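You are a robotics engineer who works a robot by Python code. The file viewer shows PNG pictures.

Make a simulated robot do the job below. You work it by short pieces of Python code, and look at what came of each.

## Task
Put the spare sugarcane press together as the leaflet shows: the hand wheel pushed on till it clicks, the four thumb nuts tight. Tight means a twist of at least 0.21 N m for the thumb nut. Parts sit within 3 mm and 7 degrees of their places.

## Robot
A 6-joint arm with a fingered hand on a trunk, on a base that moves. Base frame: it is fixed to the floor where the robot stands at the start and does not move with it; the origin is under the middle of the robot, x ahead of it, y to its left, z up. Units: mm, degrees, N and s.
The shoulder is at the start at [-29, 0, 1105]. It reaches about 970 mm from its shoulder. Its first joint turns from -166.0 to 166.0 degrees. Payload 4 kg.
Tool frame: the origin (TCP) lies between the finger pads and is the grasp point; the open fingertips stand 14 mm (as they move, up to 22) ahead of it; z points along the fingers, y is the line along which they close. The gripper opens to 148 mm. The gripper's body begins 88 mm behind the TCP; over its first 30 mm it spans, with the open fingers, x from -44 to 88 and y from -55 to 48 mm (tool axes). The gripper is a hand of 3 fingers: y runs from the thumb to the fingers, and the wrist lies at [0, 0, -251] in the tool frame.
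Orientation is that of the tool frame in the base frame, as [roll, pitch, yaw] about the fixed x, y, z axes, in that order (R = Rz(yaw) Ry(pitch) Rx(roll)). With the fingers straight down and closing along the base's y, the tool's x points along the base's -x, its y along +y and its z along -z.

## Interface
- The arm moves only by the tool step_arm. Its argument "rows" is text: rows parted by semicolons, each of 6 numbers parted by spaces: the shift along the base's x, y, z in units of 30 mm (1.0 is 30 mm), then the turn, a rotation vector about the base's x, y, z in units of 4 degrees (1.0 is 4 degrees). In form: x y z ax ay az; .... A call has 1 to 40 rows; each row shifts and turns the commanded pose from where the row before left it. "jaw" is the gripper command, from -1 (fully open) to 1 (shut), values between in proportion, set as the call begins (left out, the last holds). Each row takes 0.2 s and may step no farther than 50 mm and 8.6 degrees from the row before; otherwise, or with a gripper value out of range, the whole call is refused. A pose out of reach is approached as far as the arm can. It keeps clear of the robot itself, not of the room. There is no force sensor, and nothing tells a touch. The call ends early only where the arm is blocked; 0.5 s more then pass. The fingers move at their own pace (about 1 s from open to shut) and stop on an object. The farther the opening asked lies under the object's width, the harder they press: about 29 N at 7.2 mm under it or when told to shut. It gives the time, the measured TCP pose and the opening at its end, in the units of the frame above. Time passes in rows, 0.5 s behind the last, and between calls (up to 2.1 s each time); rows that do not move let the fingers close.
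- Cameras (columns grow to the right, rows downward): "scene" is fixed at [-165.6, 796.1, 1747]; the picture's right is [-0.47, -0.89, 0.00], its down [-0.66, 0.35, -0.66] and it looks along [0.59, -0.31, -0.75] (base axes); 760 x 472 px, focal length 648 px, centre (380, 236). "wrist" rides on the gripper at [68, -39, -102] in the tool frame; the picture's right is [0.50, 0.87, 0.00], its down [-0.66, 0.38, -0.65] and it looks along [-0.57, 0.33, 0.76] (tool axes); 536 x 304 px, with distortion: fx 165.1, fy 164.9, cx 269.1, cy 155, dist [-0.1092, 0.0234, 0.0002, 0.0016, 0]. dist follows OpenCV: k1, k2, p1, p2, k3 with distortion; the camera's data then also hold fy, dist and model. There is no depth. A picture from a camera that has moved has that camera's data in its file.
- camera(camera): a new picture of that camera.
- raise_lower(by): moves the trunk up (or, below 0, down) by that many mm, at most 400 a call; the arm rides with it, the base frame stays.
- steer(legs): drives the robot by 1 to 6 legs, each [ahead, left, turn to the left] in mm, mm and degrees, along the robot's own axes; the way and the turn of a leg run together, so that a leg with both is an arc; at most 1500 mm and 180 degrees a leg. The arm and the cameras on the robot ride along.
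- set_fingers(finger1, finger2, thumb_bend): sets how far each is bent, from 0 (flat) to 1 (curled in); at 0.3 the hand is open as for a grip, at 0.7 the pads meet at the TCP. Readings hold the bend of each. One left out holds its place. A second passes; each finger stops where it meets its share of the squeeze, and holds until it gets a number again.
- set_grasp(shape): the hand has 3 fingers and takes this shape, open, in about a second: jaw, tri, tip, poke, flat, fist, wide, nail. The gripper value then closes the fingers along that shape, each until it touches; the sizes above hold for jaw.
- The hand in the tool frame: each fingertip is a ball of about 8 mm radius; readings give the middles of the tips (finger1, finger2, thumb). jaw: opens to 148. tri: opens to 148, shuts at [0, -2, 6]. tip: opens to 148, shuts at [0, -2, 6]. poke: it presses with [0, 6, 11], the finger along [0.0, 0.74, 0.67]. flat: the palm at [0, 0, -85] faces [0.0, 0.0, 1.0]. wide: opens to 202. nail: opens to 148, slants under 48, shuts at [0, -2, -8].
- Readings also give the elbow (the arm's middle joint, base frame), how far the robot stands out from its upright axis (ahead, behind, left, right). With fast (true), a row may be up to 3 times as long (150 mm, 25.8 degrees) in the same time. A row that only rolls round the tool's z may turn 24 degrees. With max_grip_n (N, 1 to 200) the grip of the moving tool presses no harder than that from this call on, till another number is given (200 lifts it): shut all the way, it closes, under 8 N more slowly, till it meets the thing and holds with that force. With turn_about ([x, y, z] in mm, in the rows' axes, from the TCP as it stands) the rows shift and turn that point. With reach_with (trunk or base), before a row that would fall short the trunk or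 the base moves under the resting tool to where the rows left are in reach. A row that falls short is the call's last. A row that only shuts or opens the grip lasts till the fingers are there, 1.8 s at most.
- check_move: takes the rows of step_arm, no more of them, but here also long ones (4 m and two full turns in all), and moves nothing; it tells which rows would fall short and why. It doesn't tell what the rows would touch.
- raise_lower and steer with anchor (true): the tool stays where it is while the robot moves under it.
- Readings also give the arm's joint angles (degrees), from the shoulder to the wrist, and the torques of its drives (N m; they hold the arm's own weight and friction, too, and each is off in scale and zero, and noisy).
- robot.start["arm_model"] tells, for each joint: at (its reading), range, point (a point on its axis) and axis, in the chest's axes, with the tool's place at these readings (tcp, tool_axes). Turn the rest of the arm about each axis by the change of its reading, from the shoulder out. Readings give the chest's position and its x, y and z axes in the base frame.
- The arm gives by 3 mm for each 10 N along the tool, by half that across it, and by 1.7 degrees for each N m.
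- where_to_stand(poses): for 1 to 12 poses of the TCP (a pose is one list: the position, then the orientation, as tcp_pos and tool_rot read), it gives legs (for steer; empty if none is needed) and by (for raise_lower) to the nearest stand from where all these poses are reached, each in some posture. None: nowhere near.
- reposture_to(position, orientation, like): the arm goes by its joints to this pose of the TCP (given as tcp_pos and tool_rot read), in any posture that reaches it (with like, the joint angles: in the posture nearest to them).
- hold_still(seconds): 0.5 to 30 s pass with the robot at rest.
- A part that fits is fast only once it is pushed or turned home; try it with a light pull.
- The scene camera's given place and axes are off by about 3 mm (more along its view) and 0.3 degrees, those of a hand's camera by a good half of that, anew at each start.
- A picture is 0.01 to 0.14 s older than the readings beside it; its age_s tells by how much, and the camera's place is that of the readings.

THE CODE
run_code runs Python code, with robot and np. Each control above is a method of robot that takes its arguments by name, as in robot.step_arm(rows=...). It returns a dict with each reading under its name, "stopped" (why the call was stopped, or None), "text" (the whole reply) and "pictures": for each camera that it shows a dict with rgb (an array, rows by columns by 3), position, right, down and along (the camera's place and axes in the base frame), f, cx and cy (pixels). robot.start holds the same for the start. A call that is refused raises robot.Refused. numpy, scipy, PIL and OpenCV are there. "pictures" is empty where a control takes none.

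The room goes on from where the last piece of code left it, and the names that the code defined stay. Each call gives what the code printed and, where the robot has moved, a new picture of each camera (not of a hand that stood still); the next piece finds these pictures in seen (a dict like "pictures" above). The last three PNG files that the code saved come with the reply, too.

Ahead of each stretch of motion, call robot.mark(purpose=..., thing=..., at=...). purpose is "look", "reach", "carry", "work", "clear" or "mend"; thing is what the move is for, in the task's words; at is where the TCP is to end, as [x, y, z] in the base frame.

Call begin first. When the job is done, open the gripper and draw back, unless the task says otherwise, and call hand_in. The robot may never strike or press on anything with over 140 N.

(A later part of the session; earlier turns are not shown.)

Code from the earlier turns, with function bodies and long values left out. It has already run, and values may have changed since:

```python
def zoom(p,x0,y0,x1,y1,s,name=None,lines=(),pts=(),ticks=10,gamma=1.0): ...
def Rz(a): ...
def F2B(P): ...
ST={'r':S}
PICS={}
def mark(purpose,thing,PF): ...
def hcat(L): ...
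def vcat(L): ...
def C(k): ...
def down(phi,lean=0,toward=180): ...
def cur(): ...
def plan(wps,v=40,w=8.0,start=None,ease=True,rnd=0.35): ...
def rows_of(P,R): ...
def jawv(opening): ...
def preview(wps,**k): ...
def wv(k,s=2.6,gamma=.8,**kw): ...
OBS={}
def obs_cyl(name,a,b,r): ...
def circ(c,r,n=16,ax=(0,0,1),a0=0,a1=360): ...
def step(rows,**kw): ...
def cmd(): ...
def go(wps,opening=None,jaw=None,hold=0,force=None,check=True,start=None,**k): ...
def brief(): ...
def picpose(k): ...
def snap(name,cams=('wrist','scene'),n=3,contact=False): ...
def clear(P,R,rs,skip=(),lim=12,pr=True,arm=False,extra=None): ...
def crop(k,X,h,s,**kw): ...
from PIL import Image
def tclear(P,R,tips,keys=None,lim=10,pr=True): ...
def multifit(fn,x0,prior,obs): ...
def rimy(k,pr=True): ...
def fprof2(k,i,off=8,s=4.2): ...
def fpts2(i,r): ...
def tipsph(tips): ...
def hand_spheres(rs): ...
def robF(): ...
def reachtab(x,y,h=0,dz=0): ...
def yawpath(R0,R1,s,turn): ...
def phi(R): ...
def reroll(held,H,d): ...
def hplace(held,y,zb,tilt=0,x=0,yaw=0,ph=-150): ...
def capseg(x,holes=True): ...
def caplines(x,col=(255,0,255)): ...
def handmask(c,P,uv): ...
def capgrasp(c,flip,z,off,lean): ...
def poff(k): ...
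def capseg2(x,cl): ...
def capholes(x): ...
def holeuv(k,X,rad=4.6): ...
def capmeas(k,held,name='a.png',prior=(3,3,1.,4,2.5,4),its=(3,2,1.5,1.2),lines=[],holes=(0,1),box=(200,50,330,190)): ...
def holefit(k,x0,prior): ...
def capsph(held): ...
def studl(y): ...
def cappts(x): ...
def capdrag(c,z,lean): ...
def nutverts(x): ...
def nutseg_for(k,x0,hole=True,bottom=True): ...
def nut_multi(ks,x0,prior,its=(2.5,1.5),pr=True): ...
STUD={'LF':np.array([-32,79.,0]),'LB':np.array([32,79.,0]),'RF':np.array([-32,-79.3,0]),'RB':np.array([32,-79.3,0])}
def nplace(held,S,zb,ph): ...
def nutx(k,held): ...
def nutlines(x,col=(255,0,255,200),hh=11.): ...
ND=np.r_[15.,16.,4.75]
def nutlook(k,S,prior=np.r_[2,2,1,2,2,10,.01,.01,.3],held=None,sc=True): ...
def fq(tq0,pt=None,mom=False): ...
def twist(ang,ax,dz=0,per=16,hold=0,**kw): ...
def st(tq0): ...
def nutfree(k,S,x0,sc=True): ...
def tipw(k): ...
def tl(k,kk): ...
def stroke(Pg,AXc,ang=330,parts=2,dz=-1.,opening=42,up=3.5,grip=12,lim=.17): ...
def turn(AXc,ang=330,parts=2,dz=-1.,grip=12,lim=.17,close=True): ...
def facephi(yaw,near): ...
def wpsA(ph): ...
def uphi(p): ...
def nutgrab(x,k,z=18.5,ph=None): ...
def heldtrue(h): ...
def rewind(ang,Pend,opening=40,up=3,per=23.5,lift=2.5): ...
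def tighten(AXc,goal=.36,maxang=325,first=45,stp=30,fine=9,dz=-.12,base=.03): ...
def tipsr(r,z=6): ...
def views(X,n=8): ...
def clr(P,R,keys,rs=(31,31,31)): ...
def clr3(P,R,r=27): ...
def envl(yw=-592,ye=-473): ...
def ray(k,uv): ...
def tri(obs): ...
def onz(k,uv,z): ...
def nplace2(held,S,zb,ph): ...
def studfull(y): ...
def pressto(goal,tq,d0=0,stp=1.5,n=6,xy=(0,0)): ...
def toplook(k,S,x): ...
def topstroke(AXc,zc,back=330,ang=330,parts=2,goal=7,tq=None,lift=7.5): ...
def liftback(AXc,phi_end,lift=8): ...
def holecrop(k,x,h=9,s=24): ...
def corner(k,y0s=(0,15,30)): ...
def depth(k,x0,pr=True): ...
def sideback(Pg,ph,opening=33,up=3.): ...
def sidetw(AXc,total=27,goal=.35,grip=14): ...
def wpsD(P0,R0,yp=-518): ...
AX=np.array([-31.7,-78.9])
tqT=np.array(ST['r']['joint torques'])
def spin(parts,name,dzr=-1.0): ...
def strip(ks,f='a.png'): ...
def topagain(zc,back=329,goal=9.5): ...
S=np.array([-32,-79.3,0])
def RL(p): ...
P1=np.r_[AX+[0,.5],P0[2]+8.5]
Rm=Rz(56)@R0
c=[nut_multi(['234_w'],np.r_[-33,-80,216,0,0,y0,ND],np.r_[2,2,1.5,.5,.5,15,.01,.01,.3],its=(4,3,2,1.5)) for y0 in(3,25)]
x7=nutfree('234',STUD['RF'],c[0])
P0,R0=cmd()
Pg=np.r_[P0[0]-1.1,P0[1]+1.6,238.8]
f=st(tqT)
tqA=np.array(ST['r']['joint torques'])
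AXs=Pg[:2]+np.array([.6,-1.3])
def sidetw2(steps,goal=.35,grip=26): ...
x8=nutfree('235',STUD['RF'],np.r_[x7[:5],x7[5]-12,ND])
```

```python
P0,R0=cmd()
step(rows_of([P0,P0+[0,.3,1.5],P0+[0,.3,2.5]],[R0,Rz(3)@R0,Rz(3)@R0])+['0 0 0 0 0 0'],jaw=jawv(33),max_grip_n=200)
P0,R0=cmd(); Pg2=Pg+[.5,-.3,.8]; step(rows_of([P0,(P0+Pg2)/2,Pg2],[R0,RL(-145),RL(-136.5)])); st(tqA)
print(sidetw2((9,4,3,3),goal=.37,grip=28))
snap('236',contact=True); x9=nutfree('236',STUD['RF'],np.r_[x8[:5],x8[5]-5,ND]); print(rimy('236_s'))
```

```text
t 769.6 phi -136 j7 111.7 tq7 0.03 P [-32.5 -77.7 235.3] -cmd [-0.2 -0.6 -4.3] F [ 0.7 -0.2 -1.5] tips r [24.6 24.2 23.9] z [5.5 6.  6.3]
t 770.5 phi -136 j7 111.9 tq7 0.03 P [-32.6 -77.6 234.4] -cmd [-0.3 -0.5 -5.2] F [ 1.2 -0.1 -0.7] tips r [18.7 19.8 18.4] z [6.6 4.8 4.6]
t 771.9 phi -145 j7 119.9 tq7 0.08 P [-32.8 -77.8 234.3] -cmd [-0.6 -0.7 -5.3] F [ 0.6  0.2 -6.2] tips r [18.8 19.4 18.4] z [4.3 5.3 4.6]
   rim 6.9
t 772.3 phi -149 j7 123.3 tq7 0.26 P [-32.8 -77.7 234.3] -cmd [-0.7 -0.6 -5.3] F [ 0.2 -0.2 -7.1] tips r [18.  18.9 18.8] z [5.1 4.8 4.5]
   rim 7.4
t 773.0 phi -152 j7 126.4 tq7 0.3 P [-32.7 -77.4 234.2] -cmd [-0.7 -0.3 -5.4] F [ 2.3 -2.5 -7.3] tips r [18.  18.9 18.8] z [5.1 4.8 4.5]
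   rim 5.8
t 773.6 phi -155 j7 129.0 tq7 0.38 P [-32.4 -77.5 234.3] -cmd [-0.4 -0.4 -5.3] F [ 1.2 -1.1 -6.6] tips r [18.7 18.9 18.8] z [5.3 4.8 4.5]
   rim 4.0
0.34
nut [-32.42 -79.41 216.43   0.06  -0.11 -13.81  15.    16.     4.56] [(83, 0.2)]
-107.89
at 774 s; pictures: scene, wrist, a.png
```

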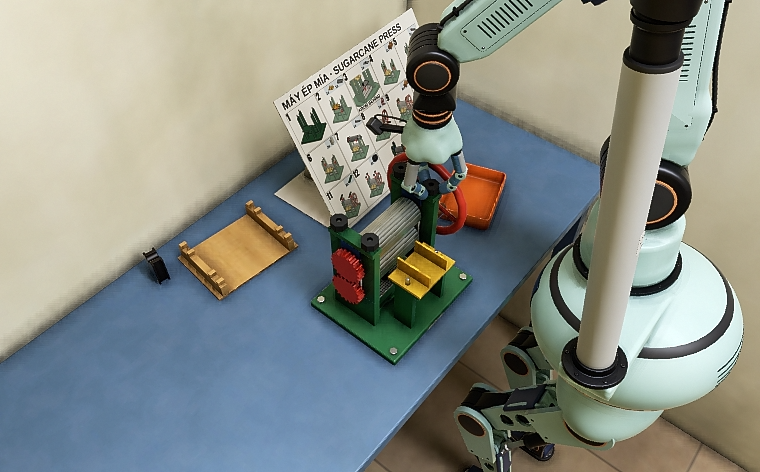

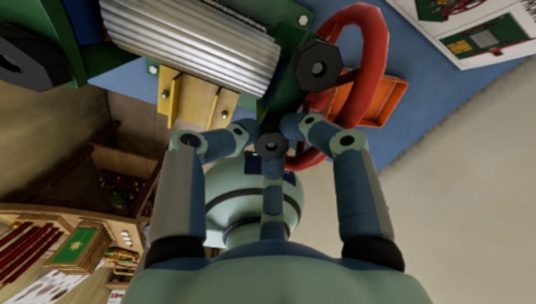

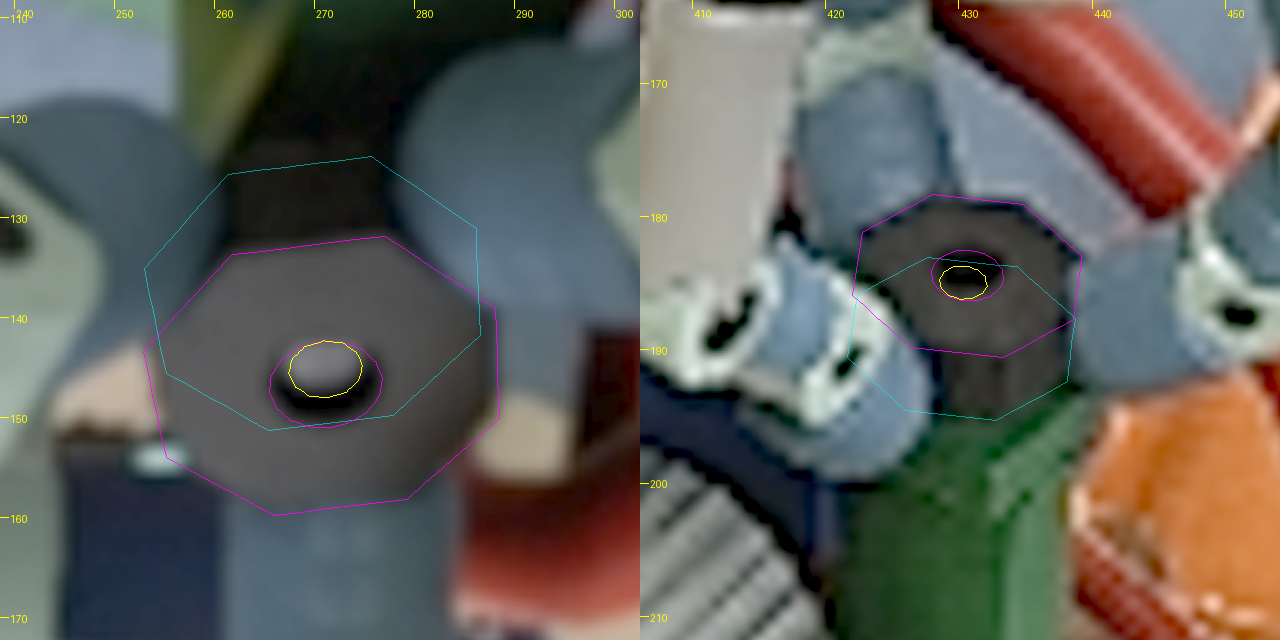

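```python
twist(-3,AXs); st(tqA); print(tclear([(cur()[0]+cmd()[0]+[0,0,-4])/2],[cur()[1]],np.array(ST['r']['fingertips']),keys=['whrim'],pr=False)); snap('237',contact=True)
x9=nut_multi(['237_w'],x9,np.r_[2,2,1.5,.5,.5,15,.01,.01,.3])
obs_cyl('nutRF',(-32,-79.3,213.4),(-32,-79.3,234),15)
P0,R0=cmd(); mark('clear','thumb nut',np.r_[-10,-20,340])
step(rows_of([P0,P0+[0,.3,1.5],P0+[0,.3,3]],[R0,Rz(7)@R0,Rz(13)@R0])+['0 0 0 0 0 0'],jaw=jawv(34),max_grip_n=200); st(tqA); snap('238',contact=True)
x10=nut_multi(['238_w'],x9,np.r_[2,2,1.5,.5,.5,15,.01,.01,.3])
P0,R0=cmd(); go([(P0+[0,0,26],R0,10),(P0+[0,5,62],down(-140),20)],w=8.3); snap('239'); print(rimy('239_s'))
wv('239_w').save('a.png'); crop('239_s',(0,0,160),110,5,gamma=.75).save('b.png')
```

```text
t 774.3 phi -158 j7 131.8 tq7 0.44 P [-32.2 -77.5 234.2] -cmd [-0.3 -0.4 -5.4] F [ 2.9 -3.7 -7.2] tips r [18.7 20.3 18.8] z [5.3 5.  4.5]
2.3
nut [-32.67 -79.05 216.43   0.08  -0.08 -16.42  15.    16.     4.58] [(75, 0.16)]
t 776.0 phi -145 j7 120.2 tq7 0.04 P [-33.3 -77.3 239.8] -cmd [-1.4 -0.5 -2.8] F [ 0.5  0.2 -0.2] tips r [22.5 24.3 20.7] z [6.2 5.  5. ]
nut [-32.42 -79.67 217.26   0.19  -0.23 -16.17  15.    16.     4.54] [(63, 0.15)]
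-107.53
at 778 s; pictures: scene, wrist, a.png, b.png
```

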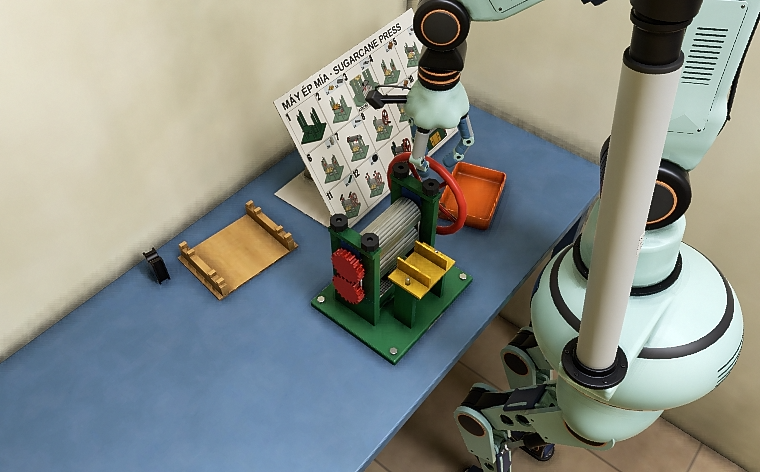

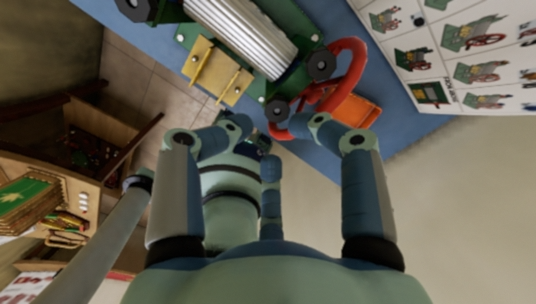

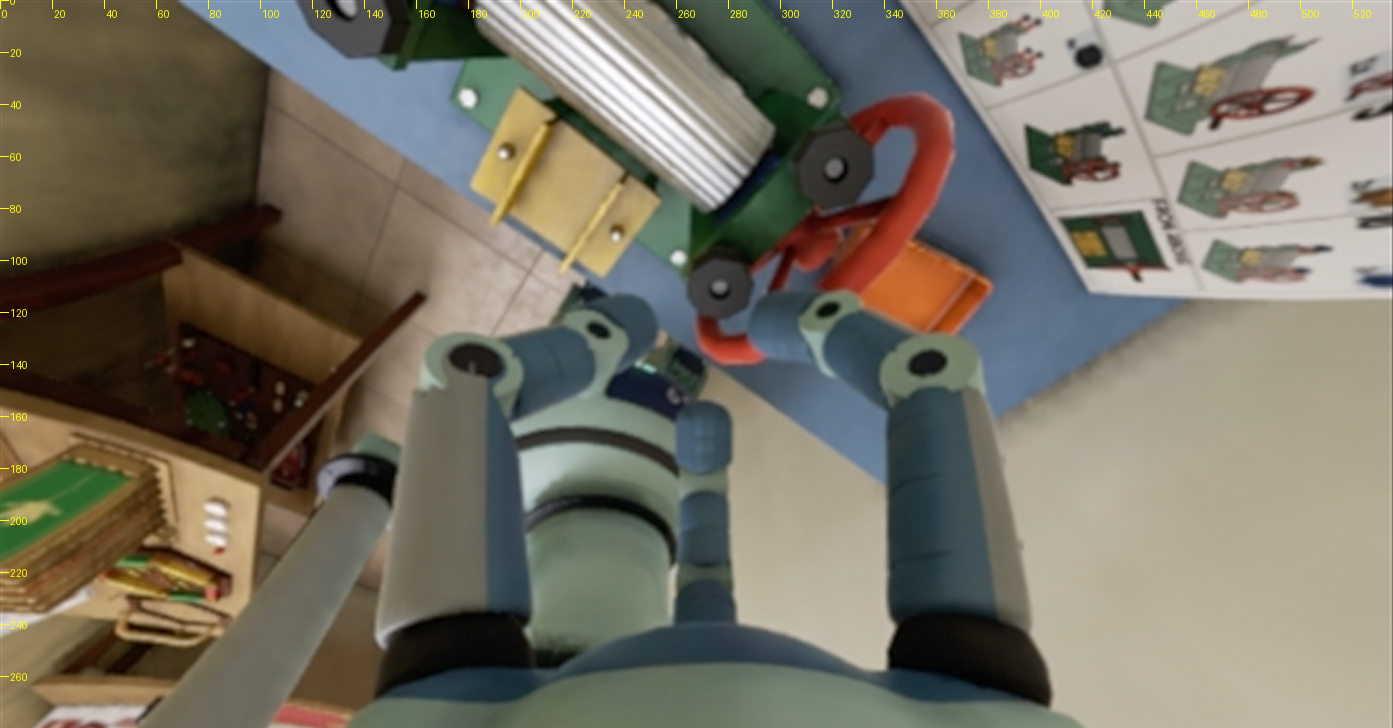

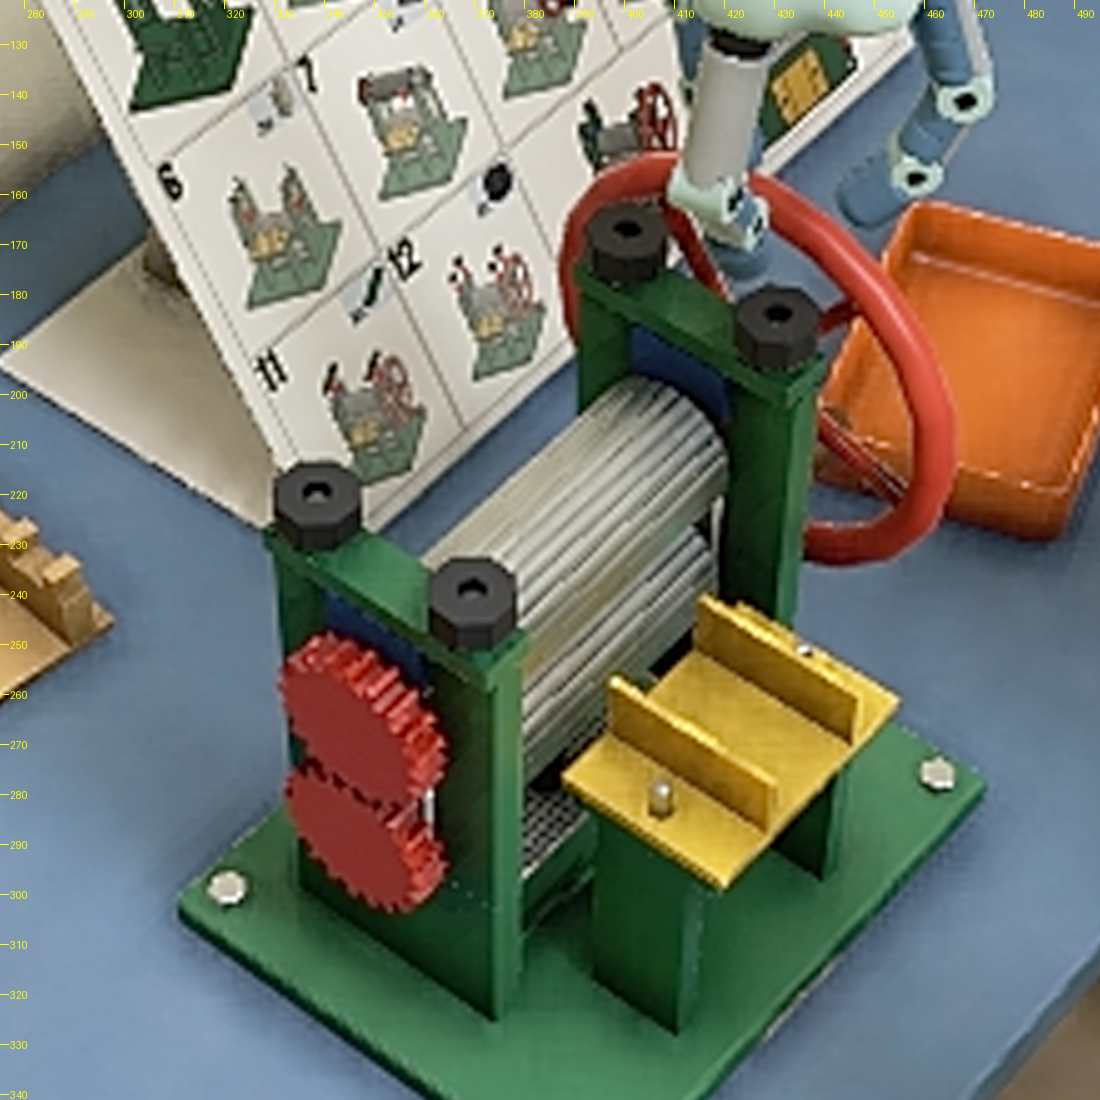

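```python
for nm,y0,k in(('LF',42.4,'239_s'),('LB',41.3,'239_s'),('RB',11,'239_w'),('RF',-16.3,'239_w'),('LF',42.4,'236_w'),('LB',41.3,'233_60_w'),('LF',42.4,'233_60_w')):
    print(nm,k,'was',y0,end=' '); nut_multi([k],np.r_[STUD[nm][:2],217,0,0,y0,ND],np.r_[2,2,2,.5,.5,15,.01,.01,.3],its=(3,2,1.5))
s0=robot.start['pictures']['scene']['rgb']; s1=PICS['239_s']['rgb']
Image.fromarray(np.concatenate([s0,s1],1)).save('a.png')
def cylines(y,z,r): return (F2B(circ((0,y,z),r,32,np.array([0,1.,0]))),(0,255,255))
print({k:OBS[k] for k in OBS if k.startswith(('rL','rU'))})
vcat([zoom(C('207_w'),230,20,520,170,4.5,gamma=.8),zoom(C('231_157_w'),200,10,490,160,4.5,gamma=.8)]).save('b.png')
```

```text
LF 239_s was 42.4 nut [-32.08  78.7  216.83   0.15  -0.07  41.72  15.    16.     4.77] [(88, 0.09)]
LB 239_s was 41.3 nut [ 32.18  78.82 216.9    0.2   -0.05  42.86  15.    16.     4.74] [(88, 0.07)]
RB 239_w was 11 nut [ 34.37 -80.82 215.31   0.13  -0.06  10.22  15.    16.     4.82] [(90, 0.16)]
RF 239_w was -16.3 nut [-30.83 -80.39 216.41   0.1   -0.03 -16.07  15.    16.     4.75] [(74, 0.09)]
LF 236_w was 42.4 nut [-34.63  82.24 214.37  -0.08   0.16  38.41  15.    16.     4.49] [(63, 0.22)]
LB 233_60_w was 41.3 nut [ 32.51  80.42 216.34  -0.3   -0.25  40.54  15.    16.     4.42] [(100, 0.09)]
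LF 233_60_w was 42.4 nut [-32.2   80.36 216.41  -0.22  -0.21  41.46  15.    16.     4.38] [(107, 0.1)]
{'rL0': ('cyl', array([ -0. , -65.7, 104.3]), array([  0. ,  64.9, 104.3]), 27.6), 'rL1': ('cyl', array([  0. ,  64.9, 104.3]), array([  0. ,  93.1, 104.3]), 8.0), 'rL2': ('cyl', array([  0. ,  93.1, 104.3]), array([  0. , 106.1, 104.3]), 32), 'rL3': ('cyl', array([ -0. , -65.7, 104.3]), array([ -0. , -95.4, 104.3]), 8.0), 'rU0': ('cyl', array([ -0. , -65.3, 162. ]), array([  0. ,  65.3, 162. ]), 27.6), 'rU1': ('cyl', array([  0. ,  65.3, 162. ]), array([  0. ,  93.5, 162. ]), 8.0), 'rU2': ('cyl', array([  0. ,  93.5, 162. ]), array([  0. , 106.5, 162. ]), 32), 'rU3': ('cyl', array([ -0. , -65.3, 162. ]), array([ -0. , -93.4, 162. ]), 8.0), 'rU4': ('cyl', array([ -0. , -93.4, 162. ]), array([  -0. , -102.9,  162. ]), np.float64(12.1)), 'rU5': ('cyl', array([  -0. , -102.9,  162. ]), array([  -0. , -129.3,  162. ]), 8.0)}
at 778 s; pictures: a.png, b.png
```

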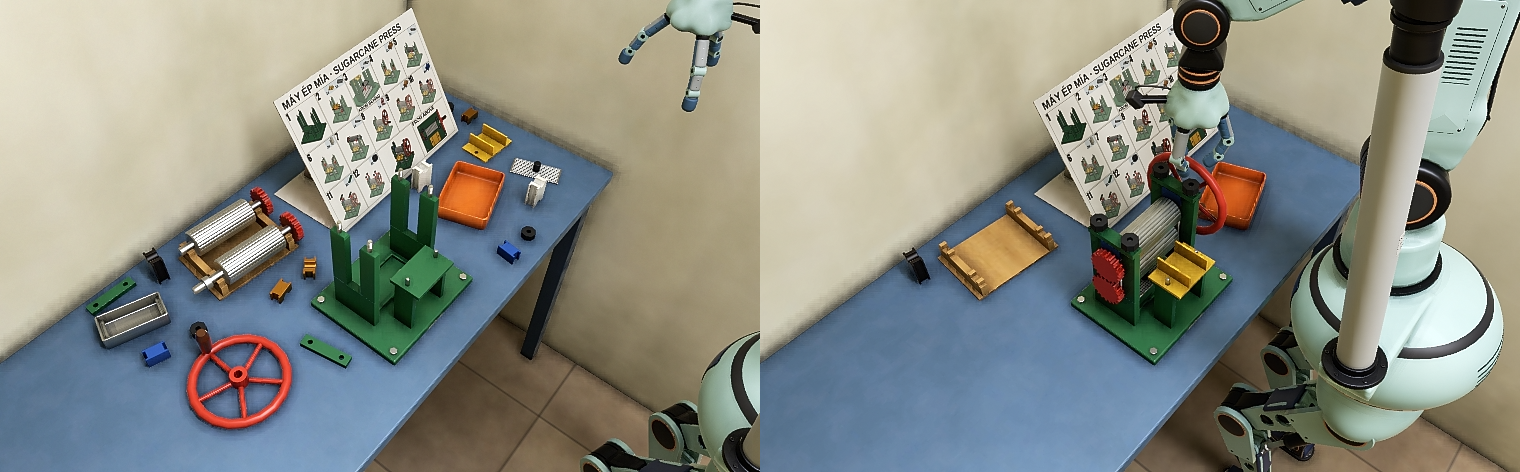

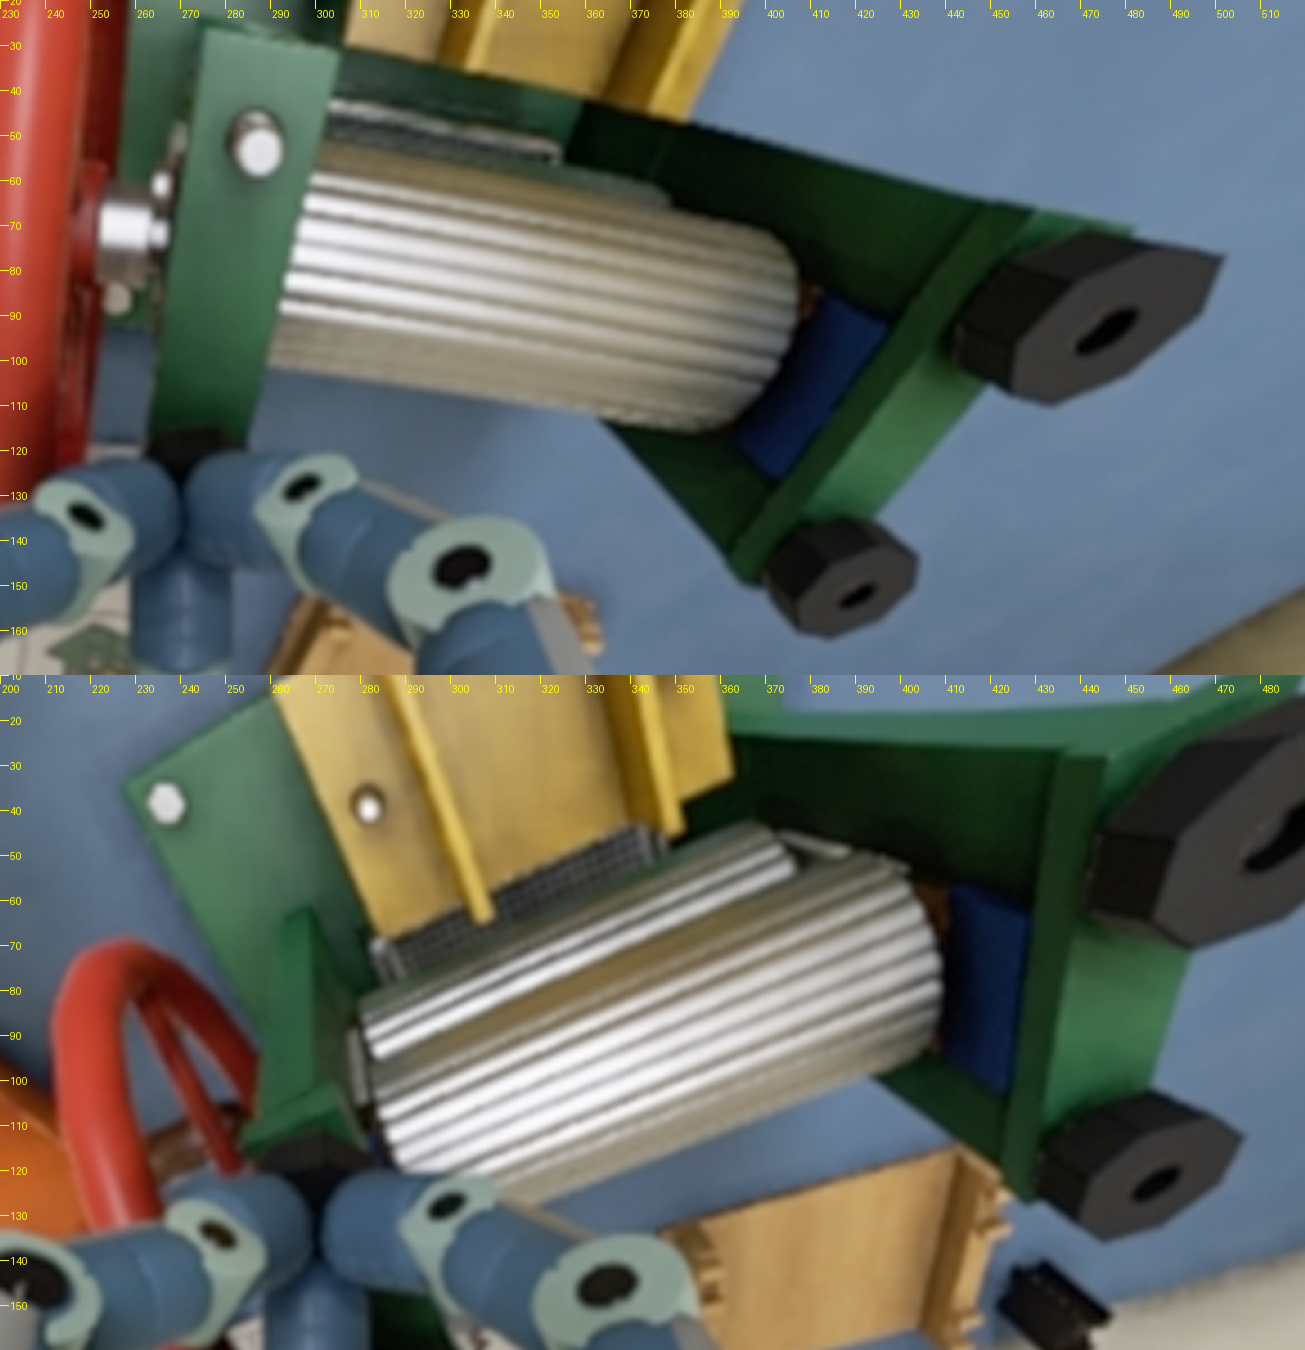

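```python
P0,R0=cmd(); Pe=np.r_[-40,-215,400]; wps=[(P0+[0,-15,45],R0,25),(Pe,down(-125),35)]
P,R=plan(wps,start=cmd(),w=8.3); clear(P,R,[82]*3,lim=30); preview(wps,start=cmd(),w=8.3)
mark('clear','sugarcane press',Pe); go(wps,w=8.3,jaw=-1,force=200); brief(); snap('240',n=4); print('rim',rimy('240_s'))
def gl(y,z,r,col): an=np.radians(np.arange(0,361,10)); return (F2B(np.stack([r*np.cos(an),y+0*an,z+r*np.sin(an)],1)),col)
hcat([crop('240_s',(0,100,135),42,8,gamma=.7,lines=[gl(106.5,162,31.5,(0,255,255)),gl(106.5,104.3,31.5,(0,255,255))]),crop('240_s',(0,0,150),112,3,gamma=.75)]).save('a.png')
```

```text
clear: []
8 rows; qmin [-25.7 -24.    0.  122.6  -4.5  55.3  59.6] qmax [  5.5 -12.8   0.  129.8   0.9  72.8 108.3] end [  5.5 -24.    0.  122.6   0.9  72.8  59.6] err 0.0
t 779.9 tcp [ -40.5 -215.7  396.7] -cmd [-0.5 -0.7 -3.3] [ 0.2 -0.2  0.4] phi -124.6 tilt [0.2 0.2] w 147.2 
  tq [-0.92, -3.49, 0.11, -7.1, 0.06, 0.12, 0.05] tips [[71.4, 41.1, 6.5], [-71.6, 41.5, 5.3], [-0.2, -82.7, 6.4]]
rim -107.66
at 780 s; pictures: scene, wrist, a.png
```

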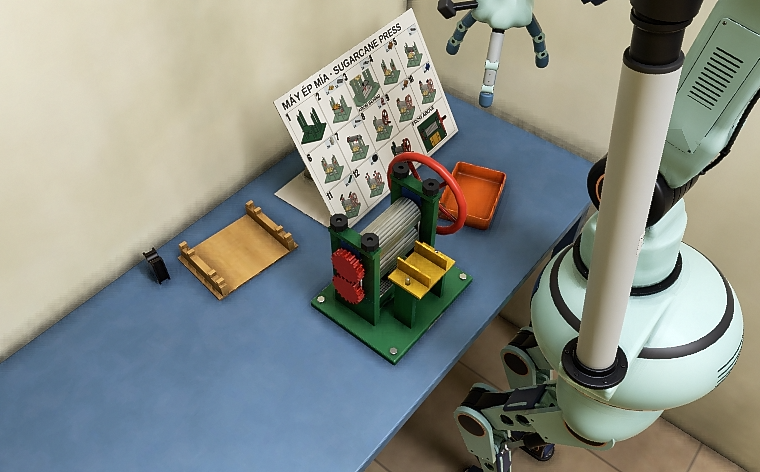

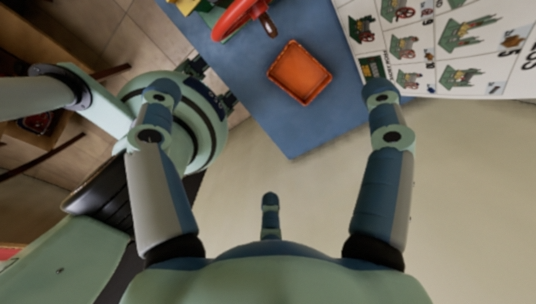

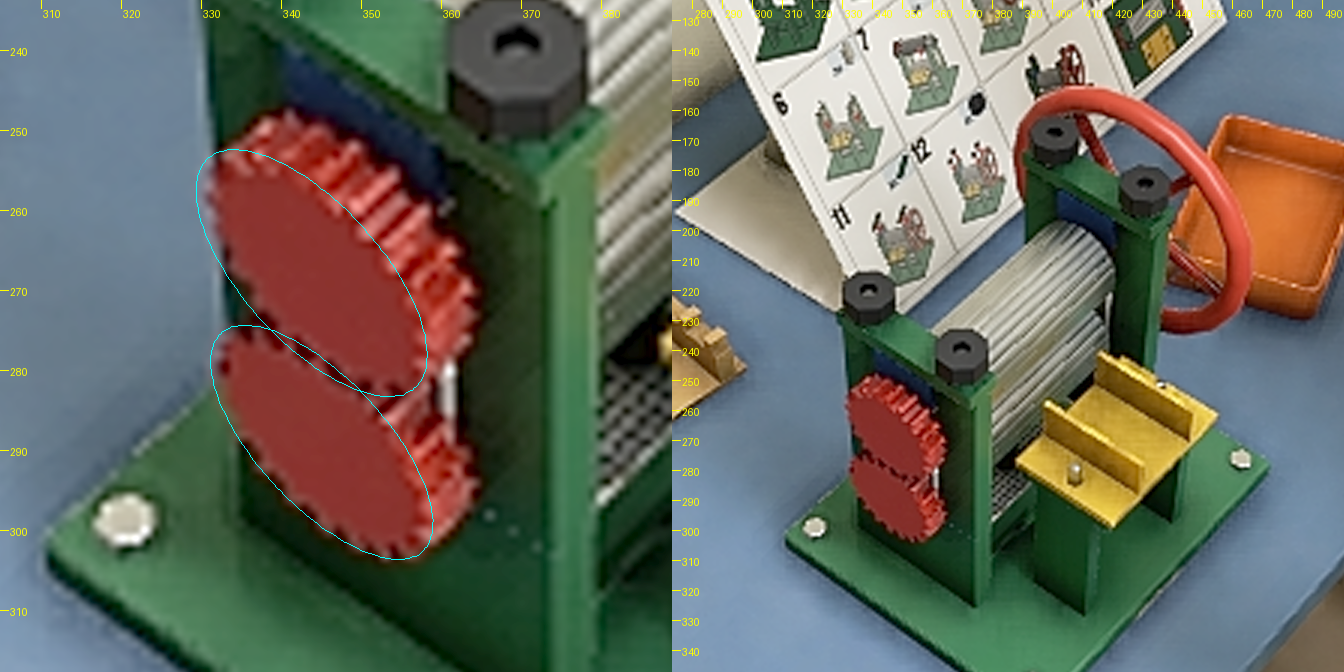

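Request:
hand_in()

```text
Handed in.
```

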